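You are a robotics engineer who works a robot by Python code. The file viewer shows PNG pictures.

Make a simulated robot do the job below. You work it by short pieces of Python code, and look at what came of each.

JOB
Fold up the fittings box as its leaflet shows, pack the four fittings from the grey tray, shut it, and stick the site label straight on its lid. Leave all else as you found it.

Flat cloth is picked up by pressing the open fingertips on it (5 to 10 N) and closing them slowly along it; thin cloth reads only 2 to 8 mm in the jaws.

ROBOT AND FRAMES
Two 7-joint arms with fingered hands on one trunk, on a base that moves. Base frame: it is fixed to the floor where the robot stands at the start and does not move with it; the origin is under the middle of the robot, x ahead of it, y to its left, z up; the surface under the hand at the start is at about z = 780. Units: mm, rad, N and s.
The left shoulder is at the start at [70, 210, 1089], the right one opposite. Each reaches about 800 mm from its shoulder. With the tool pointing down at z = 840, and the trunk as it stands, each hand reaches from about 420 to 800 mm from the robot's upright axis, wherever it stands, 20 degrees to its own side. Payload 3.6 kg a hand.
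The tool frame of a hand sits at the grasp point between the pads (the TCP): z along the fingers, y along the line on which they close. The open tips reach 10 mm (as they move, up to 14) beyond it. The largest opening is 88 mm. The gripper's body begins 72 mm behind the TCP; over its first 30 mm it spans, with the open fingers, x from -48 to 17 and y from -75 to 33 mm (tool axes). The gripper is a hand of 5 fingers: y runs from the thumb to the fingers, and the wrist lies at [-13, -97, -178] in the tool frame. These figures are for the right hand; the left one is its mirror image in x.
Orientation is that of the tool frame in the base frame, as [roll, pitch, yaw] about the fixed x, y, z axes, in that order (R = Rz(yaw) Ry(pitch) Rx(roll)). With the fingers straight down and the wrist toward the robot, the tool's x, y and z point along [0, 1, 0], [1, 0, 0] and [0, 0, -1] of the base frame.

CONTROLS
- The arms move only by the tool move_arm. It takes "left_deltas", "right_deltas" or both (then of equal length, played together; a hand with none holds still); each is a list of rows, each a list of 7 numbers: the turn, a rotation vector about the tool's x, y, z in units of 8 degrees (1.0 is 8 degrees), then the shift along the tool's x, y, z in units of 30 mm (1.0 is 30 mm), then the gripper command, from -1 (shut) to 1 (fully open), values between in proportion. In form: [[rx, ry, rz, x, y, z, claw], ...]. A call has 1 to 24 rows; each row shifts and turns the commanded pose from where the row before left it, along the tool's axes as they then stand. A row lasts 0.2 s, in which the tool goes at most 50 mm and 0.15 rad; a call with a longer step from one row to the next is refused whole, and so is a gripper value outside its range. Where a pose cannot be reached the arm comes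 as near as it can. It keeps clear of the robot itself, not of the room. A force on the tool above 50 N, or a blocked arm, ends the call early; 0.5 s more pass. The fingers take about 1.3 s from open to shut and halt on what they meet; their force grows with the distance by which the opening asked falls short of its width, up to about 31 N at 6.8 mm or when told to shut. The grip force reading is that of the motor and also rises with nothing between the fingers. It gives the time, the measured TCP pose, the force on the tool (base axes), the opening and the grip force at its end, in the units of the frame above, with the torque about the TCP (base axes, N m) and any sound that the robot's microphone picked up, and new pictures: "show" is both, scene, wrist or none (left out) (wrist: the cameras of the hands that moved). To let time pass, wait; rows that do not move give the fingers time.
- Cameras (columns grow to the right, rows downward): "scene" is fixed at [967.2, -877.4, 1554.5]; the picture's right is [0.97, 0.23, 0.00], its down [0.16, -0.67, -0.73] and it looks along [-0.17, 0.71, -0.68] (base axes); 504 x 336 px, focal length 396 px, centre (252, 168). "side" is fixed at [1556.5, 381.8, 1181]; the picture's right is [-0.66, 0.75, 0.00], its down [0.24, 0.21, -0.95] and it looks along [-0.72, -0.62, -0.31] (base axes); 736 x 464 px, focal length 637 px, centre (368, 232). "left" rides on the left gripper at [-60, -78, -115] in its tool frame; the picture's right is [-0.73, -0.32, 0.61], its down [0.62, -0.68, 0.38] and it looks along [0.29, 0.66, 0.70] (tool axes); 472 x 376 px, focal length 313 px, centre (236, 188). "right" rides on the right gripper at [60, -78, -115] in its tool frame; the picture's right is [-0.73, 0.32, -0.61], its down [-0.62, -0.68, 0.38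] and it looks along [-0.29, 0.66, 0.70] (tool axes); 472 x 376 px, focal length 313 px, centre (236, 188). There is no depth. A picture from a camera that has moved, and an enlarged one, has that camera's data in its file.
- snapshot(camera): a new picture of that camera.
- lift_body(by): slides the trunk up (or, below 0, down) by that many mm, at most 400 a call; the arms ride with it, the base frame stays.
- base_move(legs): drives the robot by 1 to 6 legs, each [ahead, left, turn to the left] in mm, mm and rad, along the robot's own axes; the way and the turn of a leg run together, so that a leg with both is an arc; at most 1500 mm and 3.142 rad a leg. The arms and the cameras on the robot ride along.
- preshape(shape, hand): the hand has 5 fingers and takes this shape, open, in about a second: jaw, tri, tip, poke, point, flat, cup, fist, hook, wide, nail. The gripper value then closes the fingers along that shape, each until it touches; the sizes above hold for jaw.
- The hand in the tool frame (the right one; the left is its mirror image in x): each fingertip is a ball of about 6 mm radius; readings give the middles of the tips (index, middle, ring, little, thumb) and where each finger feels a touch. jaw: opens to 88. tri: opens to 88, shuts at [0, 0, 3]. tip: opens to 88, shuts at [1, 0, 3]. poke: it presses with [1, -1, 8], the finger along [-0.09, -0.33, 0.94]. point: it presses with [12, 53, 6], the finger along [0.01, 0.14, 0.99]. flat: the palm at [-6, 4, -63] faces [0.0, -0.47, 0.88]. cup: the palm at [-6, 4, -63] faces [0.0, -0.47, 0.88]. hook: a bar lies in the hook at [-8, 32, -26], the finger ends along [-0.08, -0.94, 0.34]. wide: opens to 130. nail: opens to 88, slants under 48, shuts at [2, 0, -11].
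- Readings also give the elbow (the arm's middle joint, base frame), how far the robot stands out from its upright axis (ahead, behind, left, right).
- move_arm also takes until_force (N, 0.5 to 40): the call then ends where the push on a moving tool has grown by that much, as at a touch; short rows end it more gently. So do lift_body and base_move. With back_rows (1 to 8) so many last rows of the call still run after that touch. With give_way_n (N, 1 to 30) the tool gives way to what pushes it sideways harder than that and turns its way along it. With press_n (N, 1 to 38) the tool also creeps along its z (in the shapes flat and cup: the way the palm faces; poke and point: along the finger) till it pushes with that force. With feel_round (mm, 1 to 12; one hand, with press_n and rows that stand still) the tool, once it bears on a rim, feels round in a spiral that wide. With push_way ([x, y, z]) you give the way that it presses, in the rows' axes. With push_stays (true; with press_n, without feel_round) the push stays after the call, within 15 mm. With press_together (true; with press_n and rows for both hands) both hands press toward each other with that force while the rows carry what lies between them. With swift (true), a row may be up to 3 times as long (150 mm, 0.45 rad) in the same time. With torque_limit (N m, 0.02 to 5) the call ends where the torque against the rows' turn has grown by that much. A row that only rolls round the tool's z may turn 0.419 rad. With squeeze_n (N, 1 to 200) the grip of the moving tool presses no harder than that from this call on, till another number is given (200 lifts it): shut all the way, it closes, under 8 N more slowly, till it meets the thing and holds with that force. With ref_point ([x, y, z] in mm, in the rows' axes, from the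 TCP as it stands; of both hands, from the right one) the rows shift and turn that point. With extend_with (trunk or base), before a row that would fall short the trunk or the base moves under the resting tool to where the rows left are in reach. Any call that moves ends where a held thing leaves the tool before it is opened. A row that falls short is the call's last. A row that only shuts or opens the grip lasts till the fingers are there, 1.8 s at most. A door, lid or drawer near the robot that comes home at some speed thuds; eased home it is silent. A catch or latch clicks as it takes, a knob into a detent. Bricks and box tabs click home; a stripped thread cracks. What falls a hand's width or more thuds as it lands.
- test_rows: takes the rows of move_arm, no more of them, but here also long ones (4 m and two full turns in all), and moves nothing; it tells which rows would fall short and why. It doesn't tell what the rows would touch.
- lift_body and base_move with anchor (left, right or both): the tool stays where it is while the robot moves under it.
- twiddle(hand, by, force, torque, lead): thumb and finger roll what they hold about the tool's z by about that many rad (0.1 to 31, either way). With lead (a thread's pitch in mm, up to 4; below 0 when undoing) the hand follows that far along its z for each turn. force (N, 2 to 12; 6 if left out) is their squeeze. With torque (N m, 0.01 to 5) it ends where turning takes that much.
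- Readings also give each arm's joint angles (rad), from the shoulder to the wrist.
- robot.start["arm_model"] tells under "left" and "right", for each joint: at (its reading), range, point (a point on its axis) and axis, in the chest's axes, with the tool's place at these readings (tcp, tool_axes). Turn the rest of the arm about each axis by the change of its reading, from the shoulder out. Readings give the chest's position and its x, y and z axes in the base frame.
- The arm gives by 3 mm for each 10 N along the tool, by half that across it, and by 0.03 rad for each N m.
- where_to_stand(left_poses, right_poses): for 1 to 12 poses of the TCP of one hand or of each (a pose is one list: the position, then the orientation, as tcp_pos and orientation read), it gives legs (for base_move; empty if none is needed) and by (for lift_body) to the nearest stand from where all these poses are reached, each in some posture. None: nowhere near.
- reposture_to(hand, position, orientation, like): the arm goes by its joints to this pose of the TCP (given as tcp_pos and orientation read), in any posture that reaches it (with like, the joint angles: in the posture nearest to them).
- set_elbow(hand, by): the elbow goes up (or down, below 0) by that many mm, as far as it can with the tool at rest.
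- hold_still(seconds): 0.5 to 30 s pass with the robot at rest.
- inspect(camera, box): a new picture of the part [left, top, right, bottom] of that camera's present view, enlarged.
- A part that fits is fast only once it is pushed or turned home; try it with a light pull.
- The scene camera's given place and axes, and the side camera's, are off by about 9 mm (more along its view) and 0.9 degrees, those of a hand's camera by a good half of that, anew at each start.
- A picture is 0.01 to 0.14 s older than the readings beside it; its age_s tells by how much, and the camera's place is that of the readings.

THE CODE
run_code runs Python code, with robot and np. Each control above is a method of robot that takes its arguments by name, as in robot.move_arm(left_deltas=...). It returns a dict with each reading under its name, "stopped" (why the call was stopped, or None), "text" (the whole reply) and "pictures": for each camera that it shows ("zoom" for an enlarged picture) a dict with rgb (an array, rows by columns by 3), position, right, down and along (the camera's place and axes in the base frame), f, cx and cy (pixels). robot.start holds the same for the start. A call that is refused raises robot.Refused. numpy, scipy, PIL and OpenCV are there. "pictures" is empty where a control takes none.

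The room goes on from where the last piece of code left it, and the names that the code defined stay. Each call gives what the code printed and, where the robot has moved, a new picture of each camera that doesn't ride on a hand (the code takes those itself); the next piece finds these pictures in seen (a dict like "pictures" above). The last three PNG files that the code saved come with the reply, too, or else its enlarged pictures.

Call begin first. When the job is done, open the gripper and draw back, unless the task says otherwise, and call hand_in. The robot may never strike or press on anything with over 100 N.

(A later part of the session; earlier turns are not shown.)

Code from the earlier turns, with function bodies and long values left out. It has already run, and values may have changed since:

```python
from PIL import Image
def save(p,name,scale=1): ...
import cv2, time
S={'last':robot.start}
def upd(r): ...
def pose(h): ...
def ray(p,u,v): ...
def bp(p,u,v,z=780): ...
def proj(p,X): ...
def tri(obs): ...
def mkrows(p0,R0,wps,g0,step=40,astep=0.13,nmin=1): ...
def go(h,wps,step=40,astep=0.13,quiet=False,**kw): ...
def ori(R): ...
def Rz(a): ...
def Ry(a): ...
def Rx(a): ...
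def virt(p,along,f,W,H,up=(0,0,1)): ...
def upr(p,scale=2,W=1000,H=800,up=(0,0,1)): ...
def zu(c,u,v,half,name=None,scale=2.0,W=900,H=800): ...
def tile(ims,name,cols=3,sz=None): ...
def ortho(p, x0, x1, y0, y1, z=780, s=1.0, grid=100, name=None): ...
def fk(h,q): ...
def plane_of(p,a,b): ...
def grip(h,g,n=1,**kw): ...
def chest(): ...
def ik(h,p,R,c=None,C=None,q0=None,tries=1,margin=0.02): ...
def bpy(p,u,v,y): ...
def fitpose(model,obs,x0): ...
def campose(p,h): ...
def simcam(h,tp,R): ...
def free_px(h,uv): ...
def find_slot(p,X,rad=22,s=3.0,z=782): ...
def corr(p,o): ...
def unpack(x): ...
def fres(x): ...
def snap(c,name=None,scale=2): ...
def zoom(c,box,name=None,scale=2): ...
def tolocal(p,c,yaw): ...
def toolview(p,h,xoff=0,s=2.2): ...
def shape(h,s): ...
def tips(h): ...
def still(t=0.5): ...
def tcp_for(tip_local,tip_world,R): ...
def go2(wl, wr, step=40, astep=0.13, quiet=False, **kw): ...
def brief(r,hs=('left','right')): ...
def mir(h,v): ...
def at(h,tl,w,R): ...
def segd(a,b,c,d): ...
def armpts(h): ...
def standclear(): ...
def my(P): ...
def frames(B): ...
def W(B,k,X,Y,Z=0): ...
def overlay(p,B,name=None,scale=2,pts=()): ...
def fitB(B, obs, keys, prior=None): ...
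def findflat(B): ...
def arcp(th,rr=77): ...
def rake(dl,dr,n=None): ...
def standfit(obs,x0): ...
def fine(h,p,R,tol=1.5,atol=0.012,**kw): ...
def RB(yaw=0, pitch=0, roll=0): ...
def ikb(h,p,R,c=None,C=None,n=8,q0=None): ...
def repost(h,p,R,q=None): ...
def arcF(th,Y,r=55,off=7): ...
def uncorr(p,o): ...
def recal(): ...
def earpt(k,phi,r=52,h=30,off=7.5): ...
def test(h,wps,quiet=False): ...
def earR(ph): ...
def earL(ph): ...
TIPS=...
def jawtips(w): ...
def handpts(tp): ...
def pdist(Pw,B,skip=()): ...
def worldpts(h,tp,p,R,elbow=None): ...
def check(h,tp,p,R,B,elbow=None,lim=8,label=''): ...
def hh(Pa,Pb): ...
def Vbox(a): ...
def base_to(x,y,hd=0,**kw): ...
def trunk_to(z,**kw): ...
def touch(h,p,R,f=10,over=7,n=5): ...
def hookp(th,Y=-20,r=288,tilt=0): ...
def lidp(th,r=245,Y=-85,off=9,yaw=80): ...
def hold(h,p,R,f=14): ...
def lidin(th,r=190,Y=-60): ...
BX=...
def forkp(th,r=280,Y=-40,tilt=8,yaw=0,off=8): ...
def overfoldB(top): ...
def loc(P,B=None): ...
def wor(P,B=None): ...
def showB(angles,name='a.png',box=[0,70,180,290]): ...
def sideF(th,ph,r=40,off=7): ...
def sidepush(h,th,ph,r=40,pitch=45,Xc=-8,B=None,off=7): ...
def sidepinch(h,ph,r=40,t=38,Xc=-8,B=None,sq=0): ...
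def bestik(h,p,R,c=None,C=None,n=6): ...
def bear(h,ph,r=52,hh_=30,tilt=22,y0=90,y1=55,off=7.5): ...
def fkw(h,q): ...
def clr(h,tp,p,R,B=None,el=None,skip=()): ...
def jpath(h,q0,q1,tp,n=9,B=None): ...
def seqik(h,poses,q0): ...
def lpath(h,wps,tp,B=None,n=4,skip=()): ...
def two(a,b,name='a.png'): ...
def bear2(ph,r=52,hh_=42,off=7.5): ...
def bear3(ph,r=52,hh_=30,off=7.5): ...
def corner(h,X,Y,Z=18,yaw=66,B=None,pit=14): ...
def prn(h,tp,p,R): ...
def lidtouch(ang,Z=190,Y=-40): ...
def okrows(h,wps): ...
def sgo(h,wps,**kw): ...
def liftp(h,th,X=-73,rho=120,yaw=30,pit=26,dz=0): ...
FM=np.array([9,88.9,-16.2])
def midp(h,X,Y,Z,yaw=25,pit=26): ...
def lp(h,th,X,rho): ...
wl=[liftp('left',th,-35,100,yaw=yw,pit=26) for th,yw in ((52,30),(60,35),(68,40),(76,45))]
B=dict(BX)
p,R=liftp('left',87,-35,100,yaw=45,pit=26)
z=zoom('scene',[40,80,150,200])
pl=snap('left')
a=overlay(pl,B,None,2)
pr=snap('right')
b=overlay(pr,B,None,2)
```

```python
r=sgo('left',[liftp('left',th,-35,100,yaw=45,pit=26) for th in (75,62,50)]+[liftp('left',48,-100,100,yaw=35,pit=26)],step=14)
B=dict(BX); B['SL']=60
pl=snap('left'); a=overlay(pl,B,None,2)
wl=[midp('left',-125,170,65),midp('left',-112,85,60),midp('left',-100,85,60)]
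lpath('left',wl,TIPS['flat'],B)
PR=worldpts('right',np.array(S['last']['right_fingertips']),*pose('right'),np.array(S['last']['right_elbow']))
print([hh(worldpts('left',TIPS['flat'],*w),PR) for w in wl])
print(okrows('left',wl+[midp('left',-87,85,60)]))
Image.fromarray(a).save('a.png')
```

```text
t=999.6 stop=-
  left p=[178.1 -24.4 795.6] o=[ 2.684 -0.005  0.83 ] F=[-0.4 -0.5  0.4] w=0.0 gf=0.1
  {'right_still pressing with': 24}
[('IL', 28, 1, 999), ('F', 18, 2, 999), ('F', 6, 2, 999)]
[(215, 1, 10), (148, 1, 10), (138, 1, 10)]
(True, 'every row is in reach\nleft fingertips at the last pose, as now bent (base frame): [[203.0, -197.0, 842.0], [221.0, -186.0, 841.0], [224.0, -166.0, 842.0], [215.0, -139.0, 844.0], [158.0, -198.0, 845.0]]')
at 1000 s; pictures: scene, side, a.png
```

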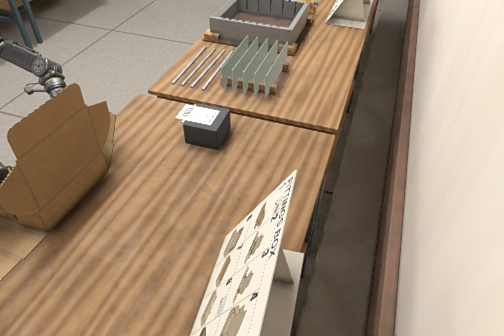

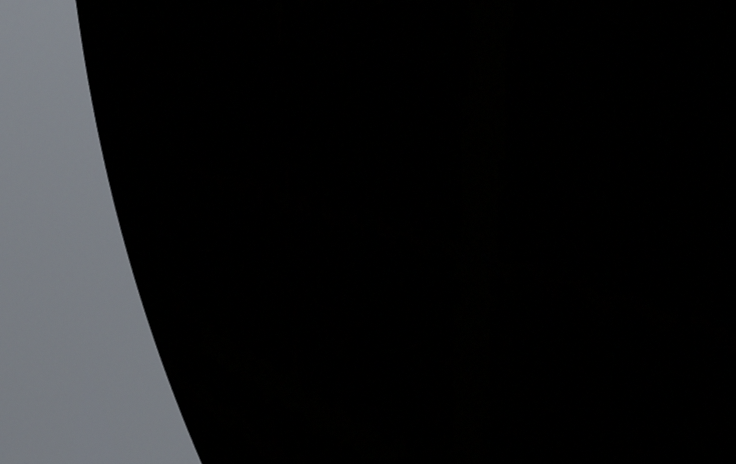

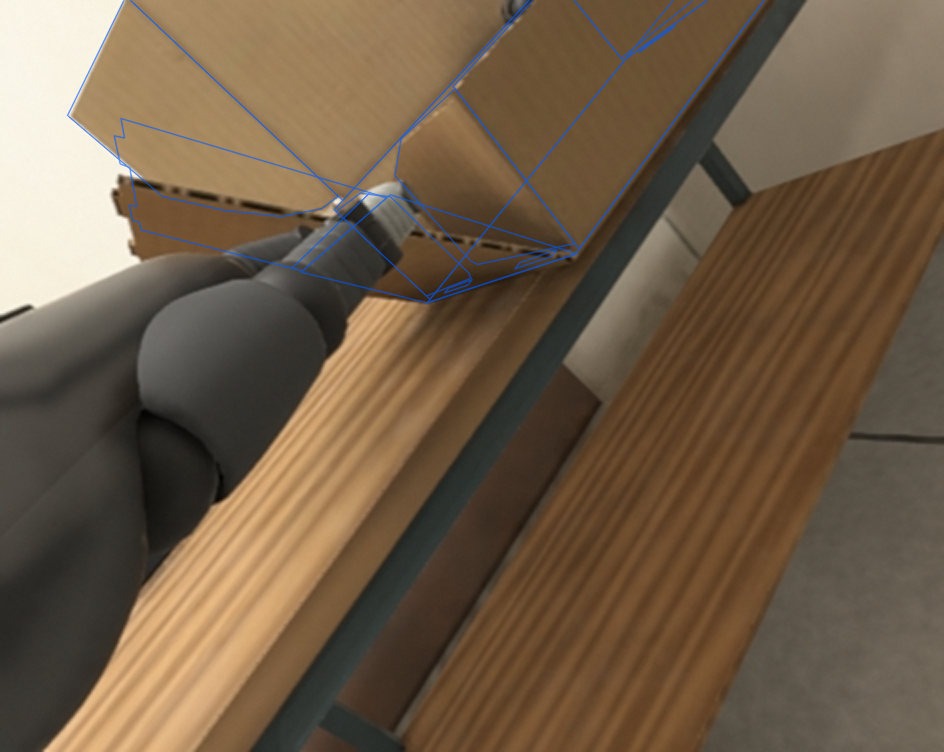

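```python
BX['SL']=52
r=sgo('left',wl,step=25); fine('left',*wl[-1])
r=sgo('left',[midp('left',-87.0,85,60)],step=3); still(0.5)
print([loc(t).round(1) for t in tips('left')[:3]])
r=sgo('left',[midp('left',-115,85,60)],step=12)
BX['F']=88
pl=snap('left'); a=overlay(pl,BX,None,2); pr=snap('right'); b=overlay(pr,BX,None,2); two(a,b,'b.png')
```

```text
t=1002.3 stop=-
  left p=[ 140.9 -153.9  787.5] o=[ 2.689 -0.001  1.016] F=[ 0.9 -0.5 -0.8] w=0.0 gf=0.0
  {'right_still pressing with': 24}
t=1003.6 stop=-
  left p=[ 152.8 -154.3  788.5] o=[ 2.689 -0.003  1.017] F=[-0.5  0.5  0.2] w=0.0 gf=0.1 touch=[None, [13.4, 96.3, -15.2], None, None, None]
  {'right_still pressing with': 24}
[array([-104.3,   71.8,   62.1]), array([-87.3,  85.7,  61. ]), array([-87. , 105.9,  61.7])]
t=1005.1 stop=-
  left p=[ 128.  -152.1  787.1] o=[ 2.689 -0.003  1.017] F=[-0.3  1.2  0.2] w=0.0 gf=0.0
  {'right_still pressing with': 24}
at 1005 s; pictures: scene, side, b.png
```

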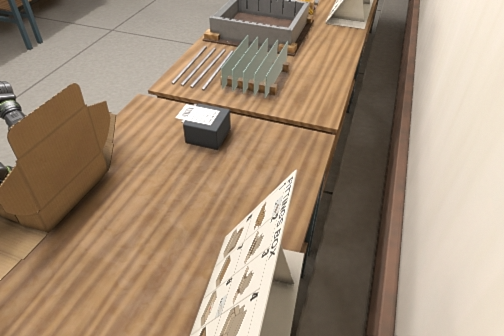

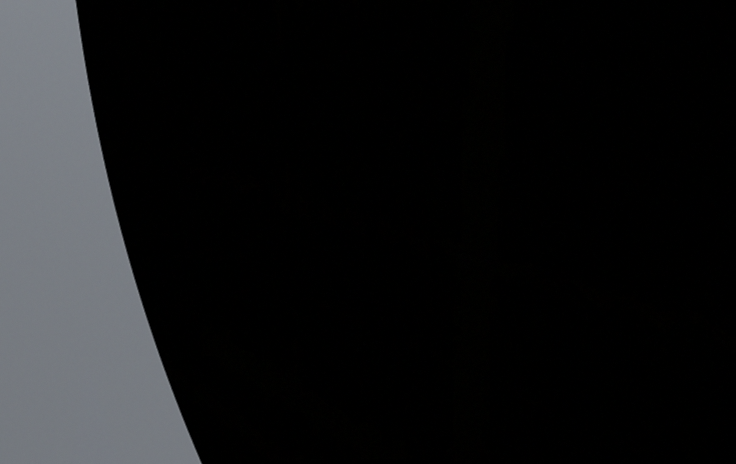

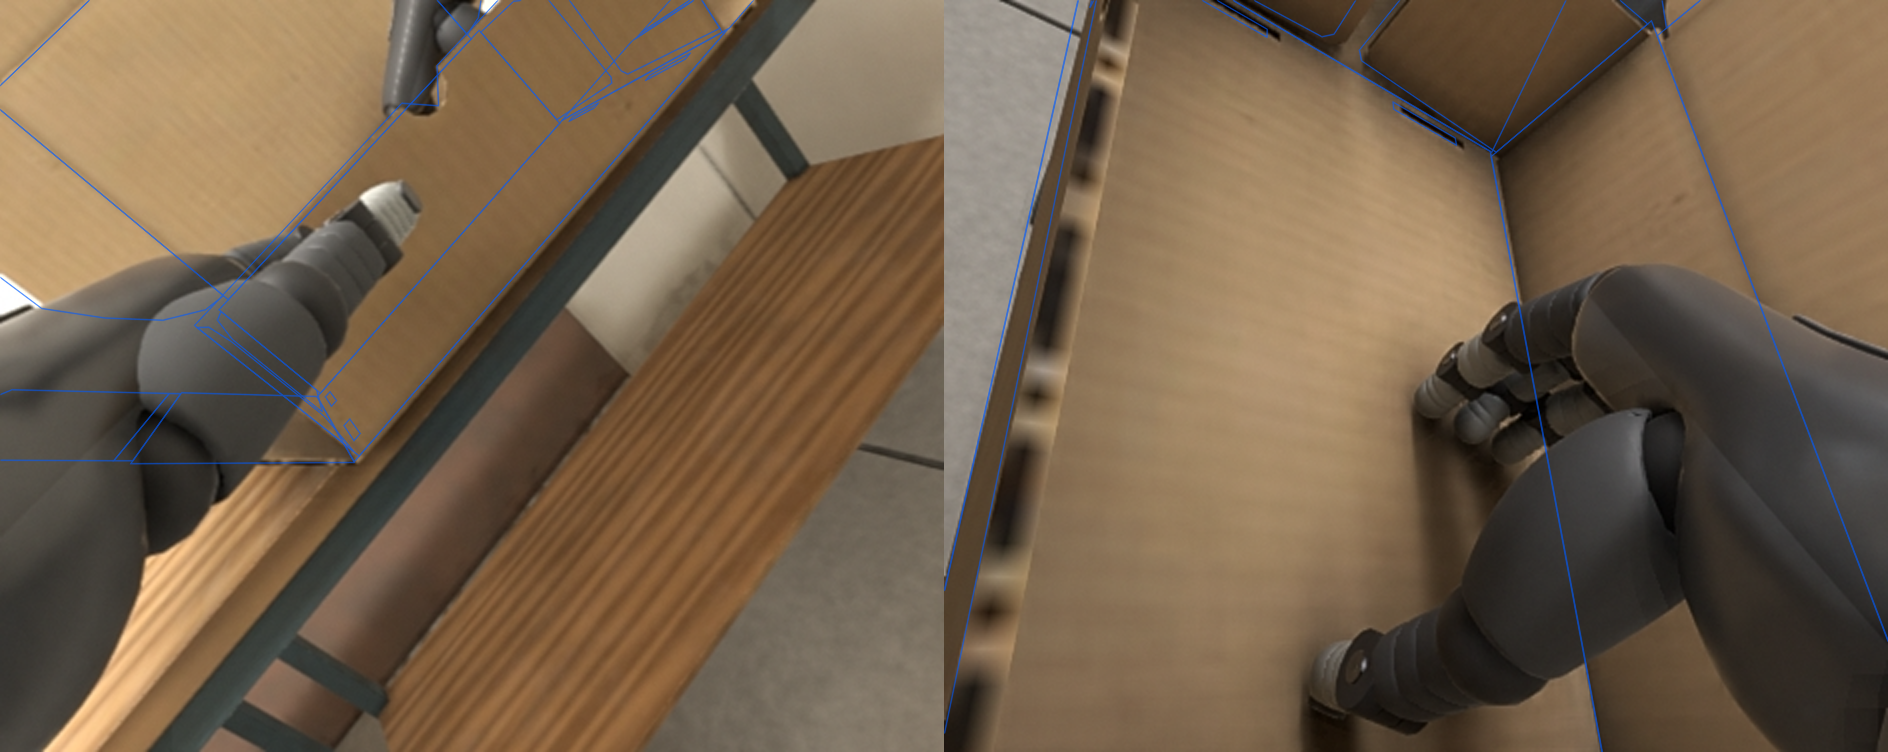

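```python
BX['F']=89.5
def seqA(h): return [sidepush(h,42,0,pitch=48)[:2],sidepush(h,70,0,pitch=47)[:2],sidepush(h,90,0)[:2],sidepush(h,90,45)[:2],sidepinch(h,90)[:2],sidepinch(h,135)[:2],sidepinch(h,180)[:2]]
pH,RH_=pose('right')
for c in ([-185,-240,1180],[-140,-200,1150],[-120,-170,1150],[-140,-150,1130],[-100,-200,1150]):
    c=np.array(c,float); out=[]
    for p,R in seqA('left'):
        e,m,q,el=bestik('left',p,R,c,np.eye(3),n=4); out.append((e,m))
    print(c,out,bestik('right',pH,RH_,c,np.eye(3),n=4)[:2])
for th,ph in ((52,0),(70,0),(90,0),(90,45),(90,90)):
    p,R,g=sidepush('left',th,ph,pitch=48 if th<60 else 45); B=dict(BX); B['SL']=th; B['sL']=B['IL']=ph/2
    check('left',TIPS['jaw'],p,R,B,lim=8,label=str((th,ph)))
for ph in (90,120,150,180):
    p,R,g,pit=sidepinch('left',ph); B=dict(BX); B['SL']=90; B['sL']=B['IL']=ph/2
    tp=jawtips(44*g+44); check('left',tp,p,R,B,lim=8,label=str((ph,round(g,2)))); print(hh(worldpts('left',tp,p,R),PR))
```

```text
[-185. -240. 1180.] [(23.2, 0.0), (0.0, 0.01), (0.0, 0.18), (0.0, 0.26), (0.0, 0.3), (0.0, 0.5), (0.0, 0.47)] (0.0, 0.65)
[-140. -200. 1150.] [(0.0, 0.08), (0.0, 0.27), (0.0, 0.41), (0.0, 0.49), (0.0, 0.57), (0.0, 0.6), (0.0, 0.6)] (0.0, 0.51)
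[-120. -170. 1150.] [(0.0, 0.21), (0.0, 0.39), (0.0, 0.56), (0.0, 0.58), (0.0, 0.62), (0.0, 0.75), (0.0, 0.54)] (0.0, 0.44)
[-140. -150. 1130.] [(0.0, 0.24), (0.0, 0.43), (0.0, 0.53), (0.0, 0.6), (0.0, 0.68), (0.0, 0.6), (0.0, 0.59)] (0.0, 0.48)
[-100. -200. 1150.] [(0.0, 0.17), (0.0, 0.35), (0.0, 0.49), (0.0, 0.56), (0.0, 0.61), (0.0, 0.69), (0.0, 0.54)] (0.0, 0.36)
(52, 0) left IL{1: 0, 0: 0, 11: 0, 2: 0}
(70, 0) left IL{1: 0, 0: 0, 2: 1, 11: 3}
(90, 0) left IL{1: 0, 0: 0, 2: 2, 11: 6}
(90, 45) left IL{1: 0, 0: 1, 2: 3}
(90, 90) left IL{1: 0, 0: 1, 2: 2}
(90, 0.37) left eFL{4: 1} SL{4: 0} IL{1: 0, 0: 0, 2: 2}
(82, 1, 10)
(120, 0.04) left eFL{4: 0} SL{4: 0} IL{1: 0, 0: 0, 2: 1}
(74, 2, 10)
(150, -0.37) left eFL{4: 0, 14: 7} SL{4: 0, 14: 7} IL{1: 0, 0: 0, 2: 1, 10: 8}
(74, 3, 10)
(180, -0.83) left eFL{4: 0, 0: 5, 14: 5, 1: 7} eBL{2: 5, 1: 6} SL{4: -1, 14: 5, 0: 6, 1: 6} IL{0: 0, 1: 0, 2: 0, 4: 5}
(75, 3, 10)
at 1005 s; pictures: none, as the robot has not moved
```

```python
r=sgo('left',[midp('left',-135,170,110),midp('left',-110,290,150,yaw=50)],step=30)
shape('left','jaw')
base_to(-135,-160,0,anchor='right'); trunk_to(1140,anchor='both')
print(S['last']['right_force'],loc(pose('right')[0]),S['last'].get('right_still pressing with'))
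print(pose('left')[0],loc(pose('left')[0]),S['last']['left_joint angles'])
p0,R0,_=sidepush('left',40,0,pitch=48)
wl=[(p0+Rz(BX['yaw'])@np.array([-30,45,15]),RB(-75,40,0)),(p0+Rz(BX['yaw'])@np.array([0,25,0]),R0),(p0,R0)]
lpath('left',wl,TIPS['jaw']); print([prn('left',TIPS['jaw'],*w) for w in wl])
print(okrows('left',wl+seqA('left')))
```

```text
t=1008.8 stop=-
  left p=[170.5  77.7 877.9] o=[2.681 0.004 0.577] F=[-0.9 -0.4 -0.1] w=0.0 gf=0.1
  {'right_still pressing with': 24}
base None [-141.0, -159.9, 0.005]
trunk None [-139.1, -158.2, 1142.7]
[0.8, 1.1, 22.1] [ 10.194 -44.103   9.6  ] 24
[221.1 159.6 877.6] [-126.646  427.814   96.1  ] [-0.717, 1.021, 0.545, 2.047, 2.091, -0.929, -1.211]
[('IL', 51, 10, 80), ('IL', 45, 1, -4), ('IL', 25, 1, -4)]
[np.float64(180.0), np.float64(123.0), np.float64(119.0)]
(True, 'every row is in reach\nleft fingertips at the last pose, as now bent (base frame): [[293.0, -207.0, 820.0], [306.0, -211.0, 820.0], [320.0, -214.0, 823.0], [333.0, -212.0, 839.0], [309.0, -111.0, 822.0]]')
at 1014 s; pictures: scene, side
```

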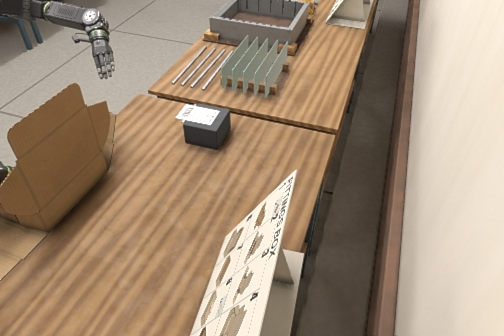

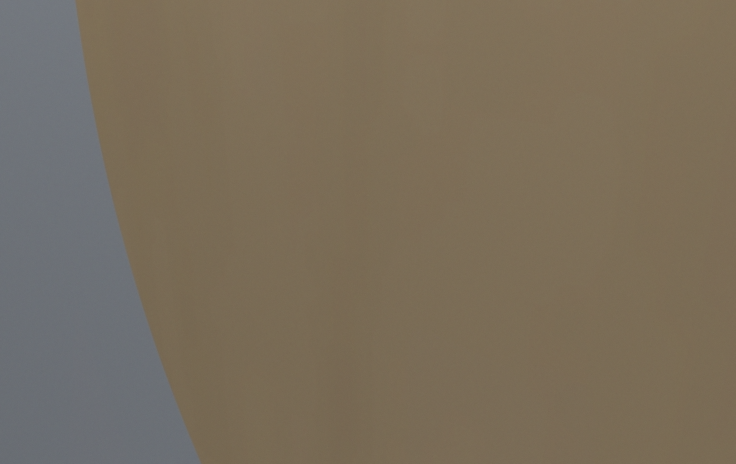

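```python
p0,R0,_=sidepush('left',54,0,pitch=47)
Zb=Rz(BX['yaw'])
wl=[(p0+Zb@np.array([-35,60,10]),RB(-75,40,0),1.0),(p0+Zb@np.array([0,35,0]),R0),(p0+Zb@np.array([0,15,0]),R0)]
lpath('left',wl,TIPS['jaw'])
r=sgo('left',wl,step=25); fine('left',*wl[-1][:2])
print([loc(t).round(0) for t in tips('left')])
r=sgo('left',[sidepush('left',th,0,pitch=46) for th in (54,62,70,78,85,90)],step=8)
B=dict(BX); B['SL']=87; B['sL']=B['IL']=4
pl=snap('left'); a=overlay(pl,B,None,2); pr=snap('right'); b=overlay(pr,B,None,2); two(a,b,'b.png')
```

```text
[('IL', 36, 0, 97), ('IL', 23, 1, 19), ('IL', 7, 1, 19)]
t=1019.3 stop=-
  left p=[318.5 -28.3 843. ] o=[ 2.318  0.    -0.116] F=[ 0.3 -0.2 -0.3] w=81.2 gf=0.1
  {'right_still pressing with': 24}
[array([-13., 218.,  95.]), array([  1., 217.,  96.]), array([ 16., 218.,  98.]), array([ 28., 232., 108.]), array([ -8., 287.,  24.])]
t=1023.3 stop=-
  left p=[ 308.6 -114.4  871.7] o=[ 2.34  -0.002 -0.116] F=[-0.1  0.5 -1. ] w=81.3 gf=0.0 touch=[None, [5.5, 51.7, 9.3], None, None, None]
  {'right_still pressing with': 24}
at 1024 s; pictures: scene, side, b.png
```

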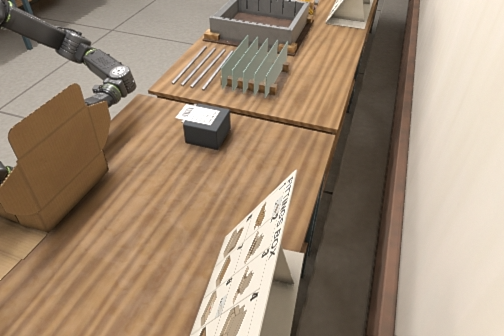

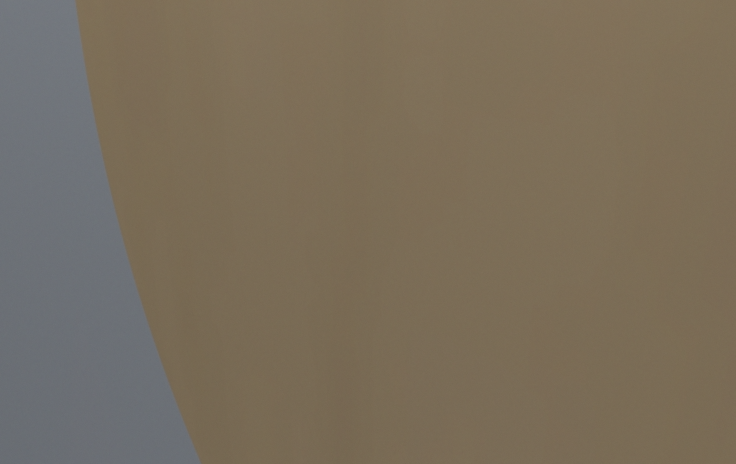

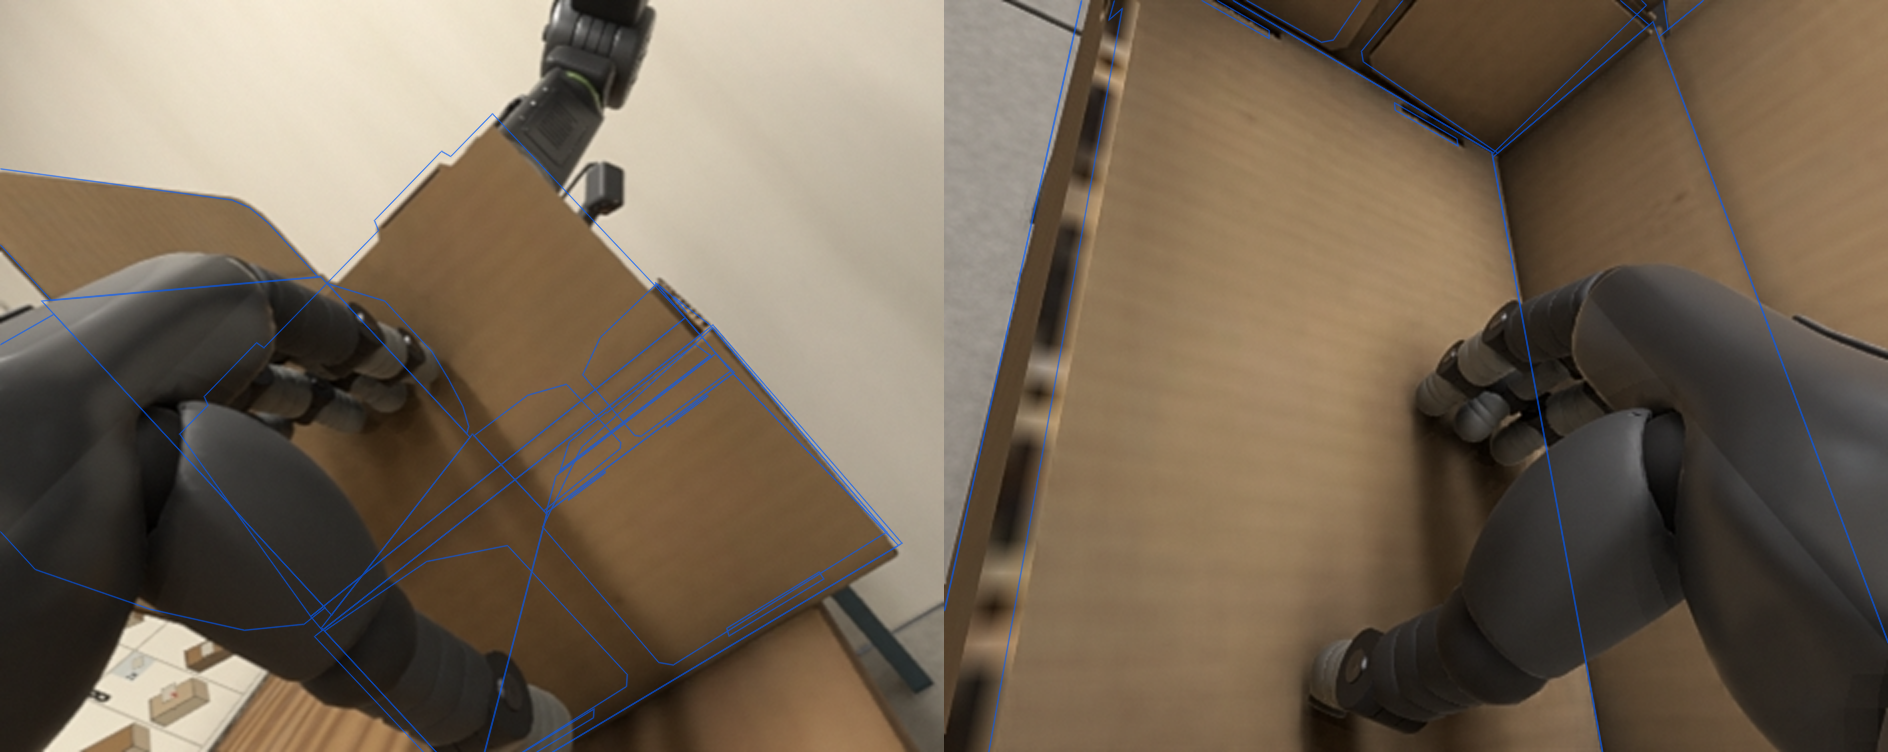

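```python
for phs in ((8,16,24),(32,40,48)):
    r=sgo('left',[sidepush('left',90,ph) for ph in phs],step=5); still(0.5)
    print(S['last']['left_mean force'],S['last']['right_mean force'])
B=dict(BX); B['SL']=90; B['sL']=B['IL']=24
pl=snap('left'); a=overlay(pl,B,None,2); pr=snap('right'); b=overlay(pr,B,None,2); two(a,b,'b.png')
z=zoom('scene',[40,100,150,220]); overlay(z,B,'a.png',2)
```

```text
t=1028.1 stop=-
  left p=[ 305.3 -130.5  873.9] o=[ 2.352  0.004 -0.124] F=[0.3 2.5 0.4] w=81.3 gf=0.0 touch=[None, [6.8, 51.6, 10.4], None, None, None]
  {'right_still pressing with': 24}
[0.49, 1.88, -0.13] [1.16, 1.17, 23.93]
t=1031.0 stop=-
  left p=[ 303.3 -149.   863.4] o=[ 2.357 -0.004 -0.122] F=[-1.4  2.5  1.2] w=81.3 gf=0.1 touch=[None, [6.8, 53.2, 10.2], None, None, None]
  {'right_still pressing with': 24}
[-0.76, 2.02, 1.26] [1.17, 1.58, 23.69]
at 1034 s; pictures: scene, side, b.png, a.png
```

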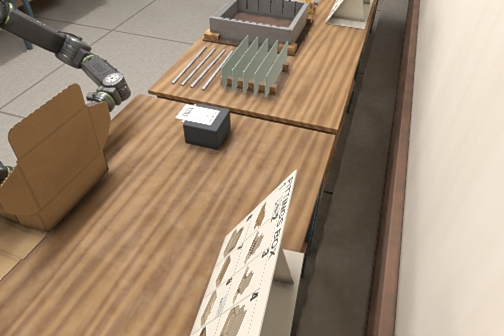

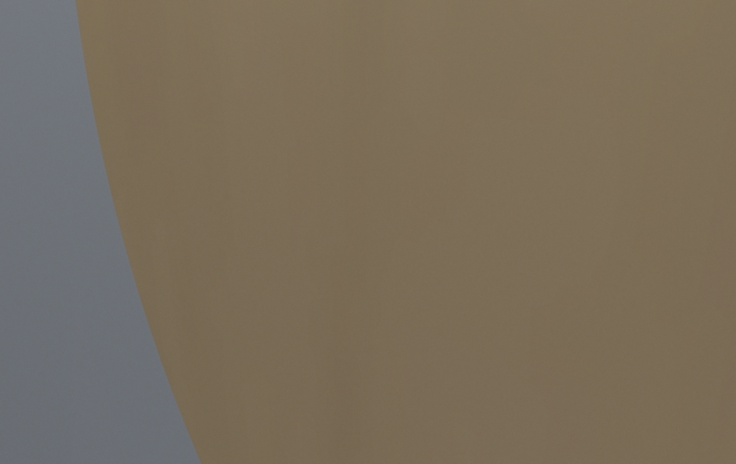

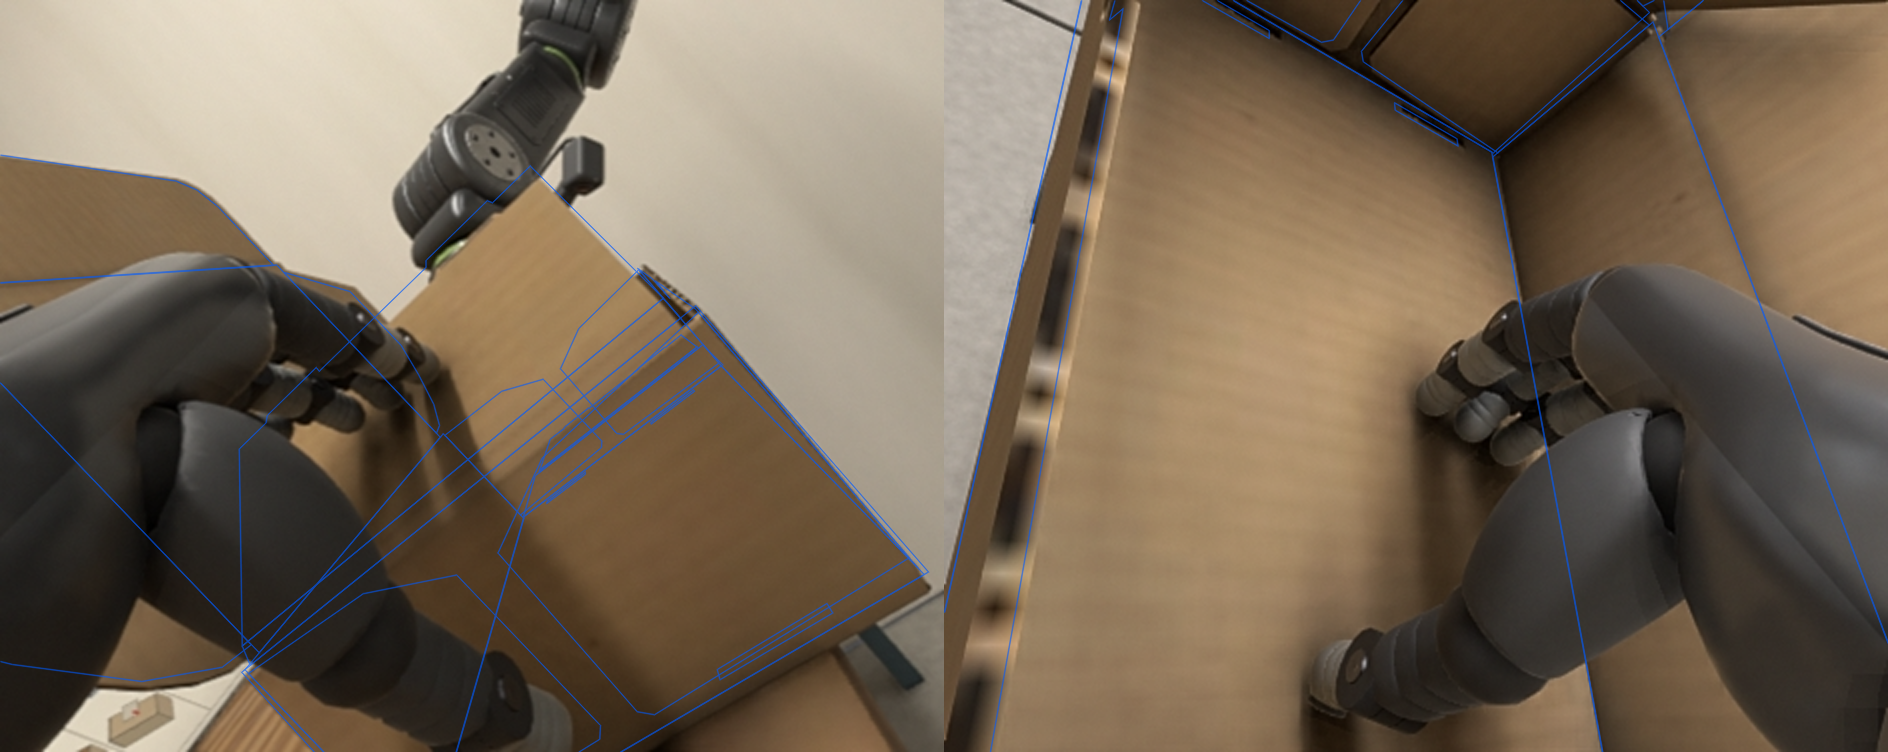

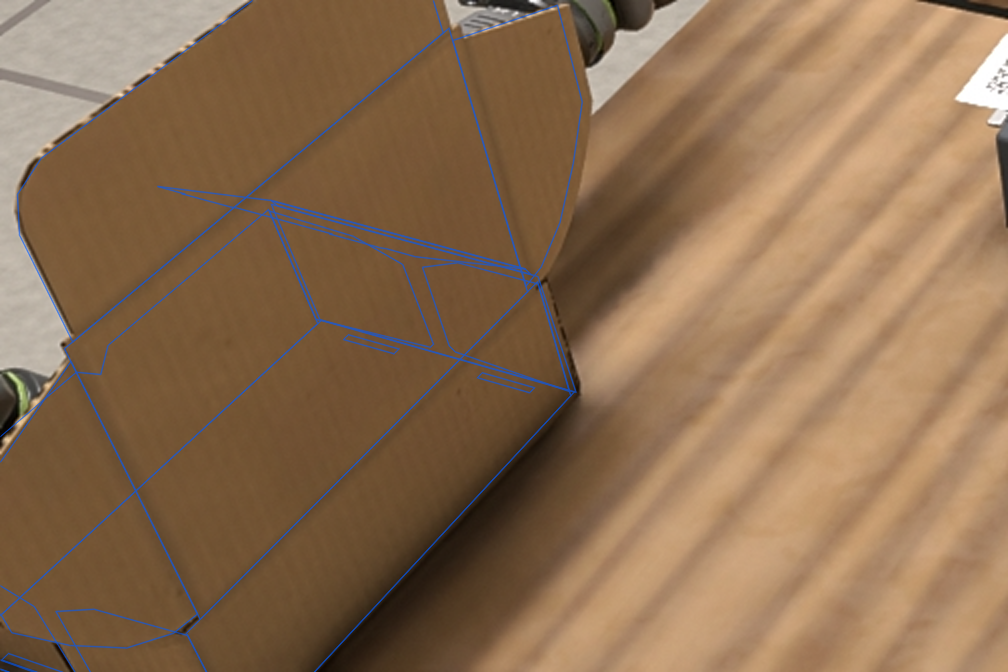

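```python
r=sgo('left',[sidepush('left',90,ph) for ph in (56,64,72,80,88)],step=5); still(0.5)
print(S['last']['left_mean force'],[loc(t).round(0) for t in tips('left')])
def pinchrow(h,ph,sq=0,n=1,**kw):
    p,R,g,pit=sidepinch(h,ph,sq=sq,**kw); return (p,R,g,n)
r=sgo('left',[pinchrow('left',92,n=4)],squeeze_n=14); still(0.5)
print(S['last']['left_mean force'],S['last'].get('left_touch'),[loc(t).round(0) for t in tips('left')])
r=sgo('left',[pinchrow('left',ph,sq=1) for ph in (102,112,122,132)]); still(0.5)
print(S['last']['left_mean force'],S['last'].get('left_touch'),[loc(t).round(0) for t in tips('left')])
B=dict(BX); B['SL']=90; B['sL']=B['IL']=66
pl=snap('left'); a=overlay(pl,B,None,2); pr=snap('right'); b=overlay(pr,B,None,2); two(a,b,'b.png')
```

```text
t=1038.2 stop=-
  left p=[ 302.4 -163.   838.6] o=[ 2.352 -0.002 -0.113] F=[0.3 1.1 1.9] w=79.5 gf=0.0 touch=[[-5.3, 47.1, 6.3], [9.4, 47.3, 6.7], None, None, None]
  {'right_still pressing with': 24}
[-0.01, 1.18, 2.35] [array([-14.,  82.,  91.]), array([ 2., 80., 91.]), array([16., 81., 93.]), array([ 28.,  95., 103.]), array([ -8., 152.,  21.])]
t=1040.9 stop=-
  left p=[ 301.8 -173.4  846.4] o=[ 2.374  0.008 -0.114] F=[-0.9  3.6  0.7] w=68.4 gf=5.1 touch=[[-4.8, 37.4, 7.9], None, None, None, [0.1, -30.3, 5.7]]
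  {'right_still pressing with': 24}
[0.19, 3.87, -0.46] [[-5.1, 35.1, 6.3], None, None, None, [0.2, -31.4, 5.7]] [array([-11.,  76.,  89.]), array([ 2., 73., 94.]), array([16., 80., 91.]), array([ 29.,  87., 100.]), array([ -7., 130.,  38.])]
t=1042.8 stop=-
  left p=[ 301.8 -172.4  832.9] o=[ 2.724  0.004 -0.125] F=[-0.5  1.   0.6] w=51.8 gf=4.7 touch=[[-4.9, 31.1, 5.8], None, None, None, [-0.3, -21.9, 3.6]]
  {'right_still pressing with': 24}
[0.05, 1.3, 1.16] [[-4.1, 27.8, 5.9], None, None, None, [-0.3, -21.6, 3.6]] [array([-12.,  77.,  62.]), array([ 2., 74., 63.]), array([16., 79., 64.]), array([29., 83., 73.]), array([ -7., 131.,  39.])]
at 1043 s; pictures: scene, side, b.png
```

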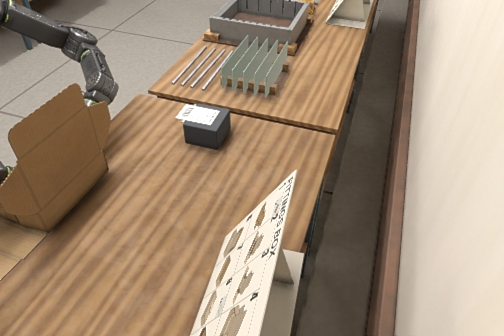

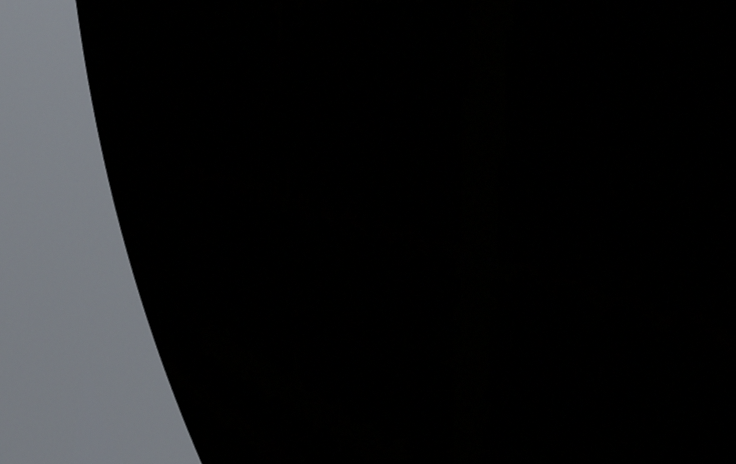

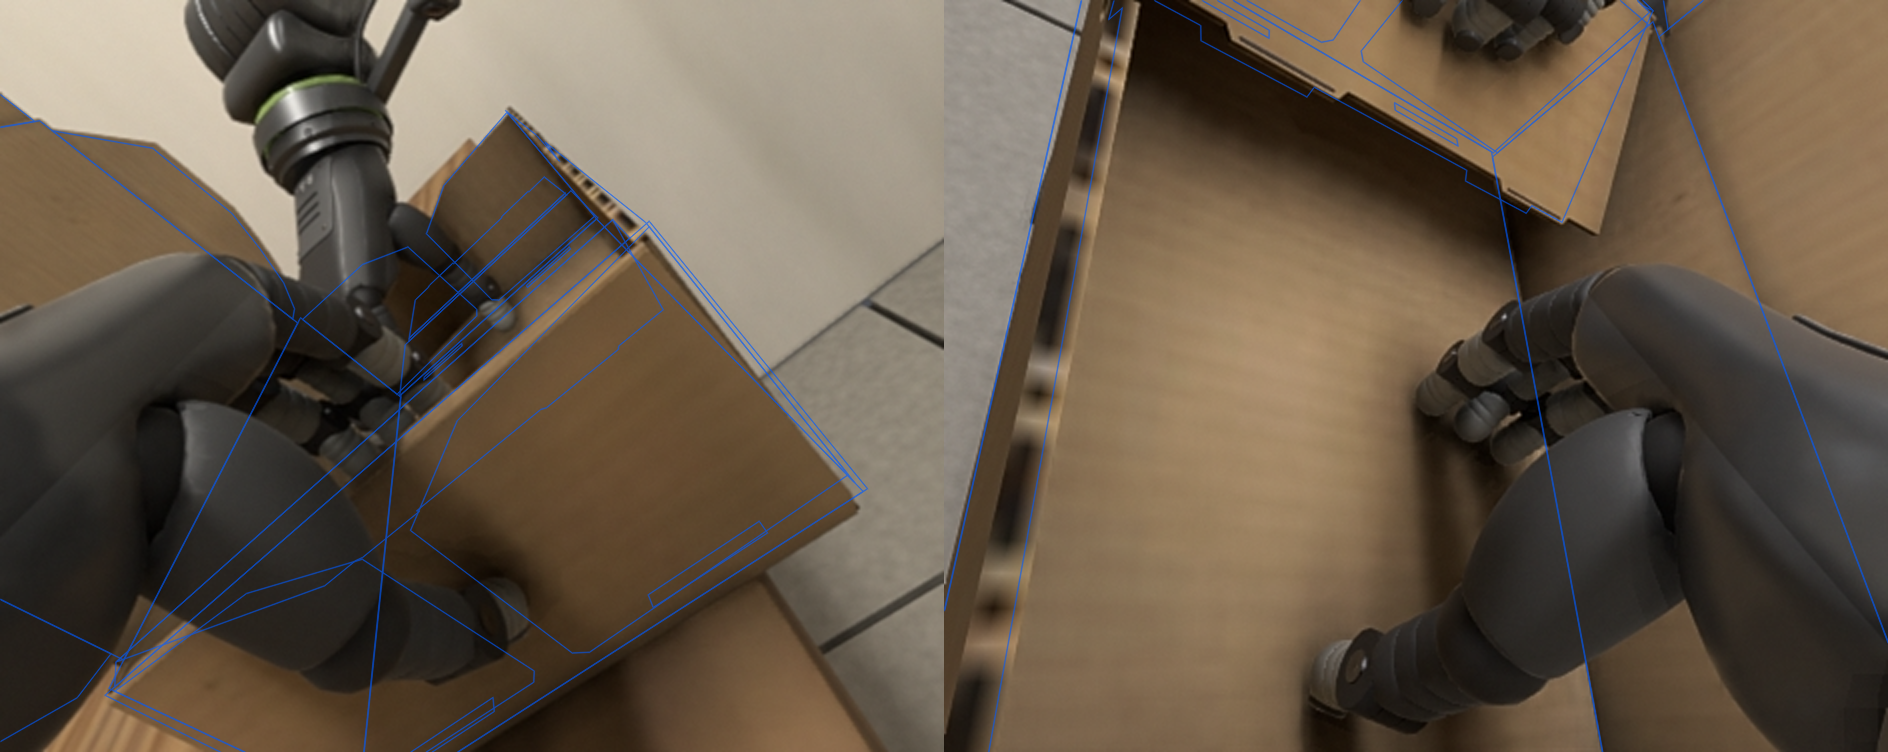

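```python
def snd():
    t=S['last']['text']
    return [l for l in t.split('\n') if 'sound' in l.lower() or 'click' in l.lower() or 'thud' in l.lower()]
def shiftY(w,d): return (w[0]+Rz(BX['yaw'])@np.array([0,d,0]),)+tuple(w[1:])
r=sgo('left',[shiftY(pinchrow('left',ph,sq=3),0.8) for ph in (142,151,160)]); print(snd()); still(0.5); print(snd())
print(S['last']['left_mean force'],S['last'].get('left_touch'),[loc(t).round(0) for t in tips('left')])
pr=snap('right'); a=overlay(pr,BX,None,2) if False else cv2.resize(pr['rgb'],None,fx=2,fy=2,interpolation=cv2.INTER_CUBIC)
r=sgo('left',[shiftY(pinchrow('left',ph,sq=3),0.8) for ph in (170,180)]); print(snd()); still(0.5); print(snd())
print(S['last']['left_mean force'],S['last'].get('left_touch'),[loc(t).round(0) for t in tips('left')])
pr=snap('right'); b=cv2.resize(pr['rgb'],None,fx=2,fy=2,interpolation=cv2.INTER_CUBIC); two(a,b,'b.png')
```

```text
t=1044.5 stop=-
  left p=[ 300.7 -166.5  826.9] o=[ 2.969 -0.004 -0.111] F=[ 1.  -0.9  3.2] w=38.0 gf=5.0 touch=[[-5.2, 24.3, 5.4], None, None, None, [-0.7, -12.1, 2.7]]
  {'right_still pressing with': 24}
[]
[]
[0.53, -0.23, 0.81] [[-4.8, 21.9, 4.7], None, None, None, [-0.1, -11.5, 3.3]] [array([-14.,  90.,  45.]), array([-1., 87., 46.]), array([14., 87., 49.]), array([27., 93., 58.]), array([-10., 130.,  40.])]
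t=1047.0 stop=-
  left p=[ 301.2 -161.8  822.9] o=[ 3.13  -0.003 -0.121] F=[-1.5 -0.9  5.2] w=24.4 gf=14.2 touch=[[-5.2, 16.1, 3.9], [8.7, 16.7, 4.1], [22.3, 16.5, 2.4], None, [-1.0, -5.6, 0.8]]
  {'right_still pressing with': 24}
[]
[]
[-1.8, -1.54, 5.36] [[-5.1, 16.5, 3.5], [8.3, 17.2, 4.0], [22.0, 15.6, 2.5], None, [-1.3, -6.5, 1.4]] [array([-14.,  98.,  39.]), array([ 0., 97., 39.]), array([13., 98., 42.]), array([ 26., 101.,  52.]), array([-10., 128.,  41.])]
at 1048 s; pictures: scene, side, b.png
```

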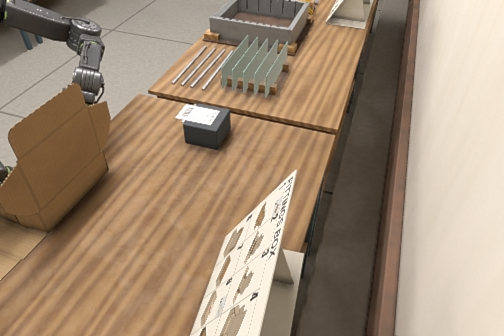

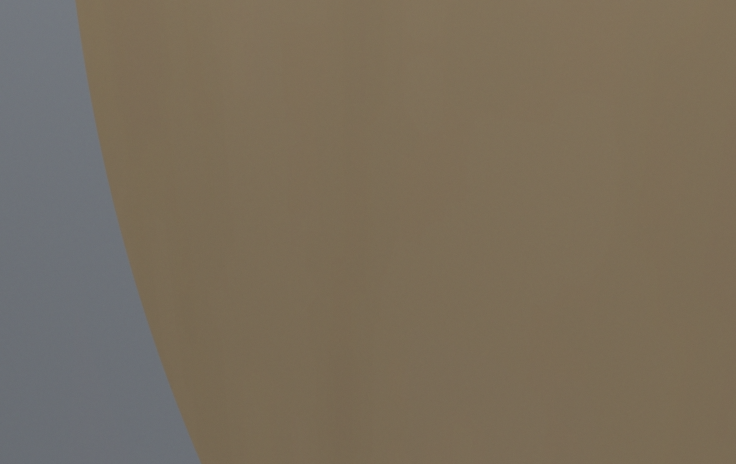

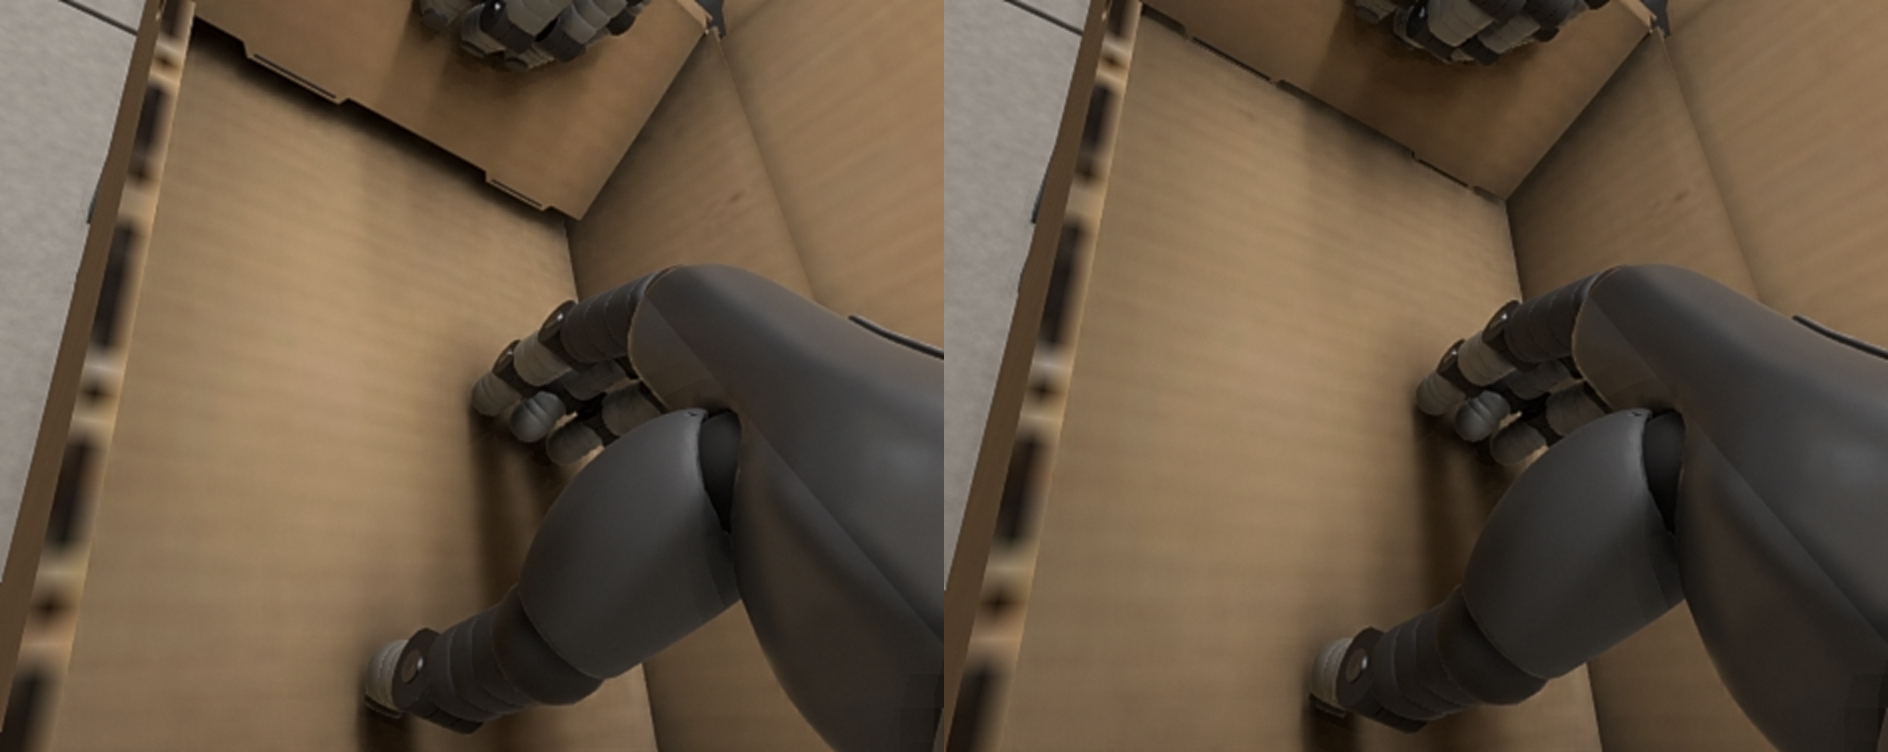

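```python
p,R=pose('left')
r=go('left',[(p+np.array([0,0,2.0]),R,-1.0,4)],squeeze_n=24); print(snd()); still(1.0); print(snd())
print(S['last']['left_mean force'],S['last']['left_gripper_force'],[loc(t).round(0) for t in tips('left')])
pr=snap('right'); a=cv2.resize(pr['rgb'],None,fx=2,fy=2,interpolation=cv2.INTER_CUBIC)
pl=snap('left'); b=cv2.resize(pl['rgb'],None,fx=2,fy=2,interpolation=cv2.INTER_CUBIC); two(a,b,'b.png')
print(r['text'][:600])
```

```text
t=1048.5 stop=-
  left p=[ 302.9 -160.8  825.1] o=[ 3.131 -0.002 -0.123] F=[-0.9 -0.3  2.1] w=20.8 gf=23.4 touch=[[-4.8, 15.9, 4.2], [9.2, 15.8, 2.9], [23.1, 15.8, 1.4], None, [0.3, -5.6, 0.7]]
  {'right_still pressing with': 24}
[]
[]
[-1.43, -0.51, 2.72] 24.2 [array([-13., 100.,  41.]), array([ 2., 99., 41.]), array([ 16., 100.,  44.]), array([ 27., 102.,  54.]), array([ -7., 130.,  42.])]
t: 1048.5
left_tcp_pos: [302.9, -160.8, 825.1]
left_orientation: [3.131, -0.002, -0.123]
left_force: [-0.9, -0.3, 2.1]
left_moment: [-0.14, 0.05, -0.01]
left_grip_width: 20.8
left_gripper_force: 23.4
left_shape: jaw
left_fingertips: [[-5.5, 19.8, 3.0], [9.0, 20.2, 2.5], [23.2, 18.9, -0.1], [34.6, 17.5, -9.9], [0.1, -10.2, 1.0]]
left_touch: [[-4.8, 15.9, 4.2], [9.2, 15.8, 2.9], [23.1, 15.8, 1.4], -, [0.3, -5.6, 0.7]]
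left_joint angles: [1.023, 0.529, -1.293, 1.71, 1.501, -1.08, -0.686]
left_elbow: [173.5, 186.3, 999.4]
right_tcp_pos: [299.2, -325.1, 792.4]
right_orientation: [3.133, 0.004, 2.49
at 1050 s; pictures: scene, side, b.png
```

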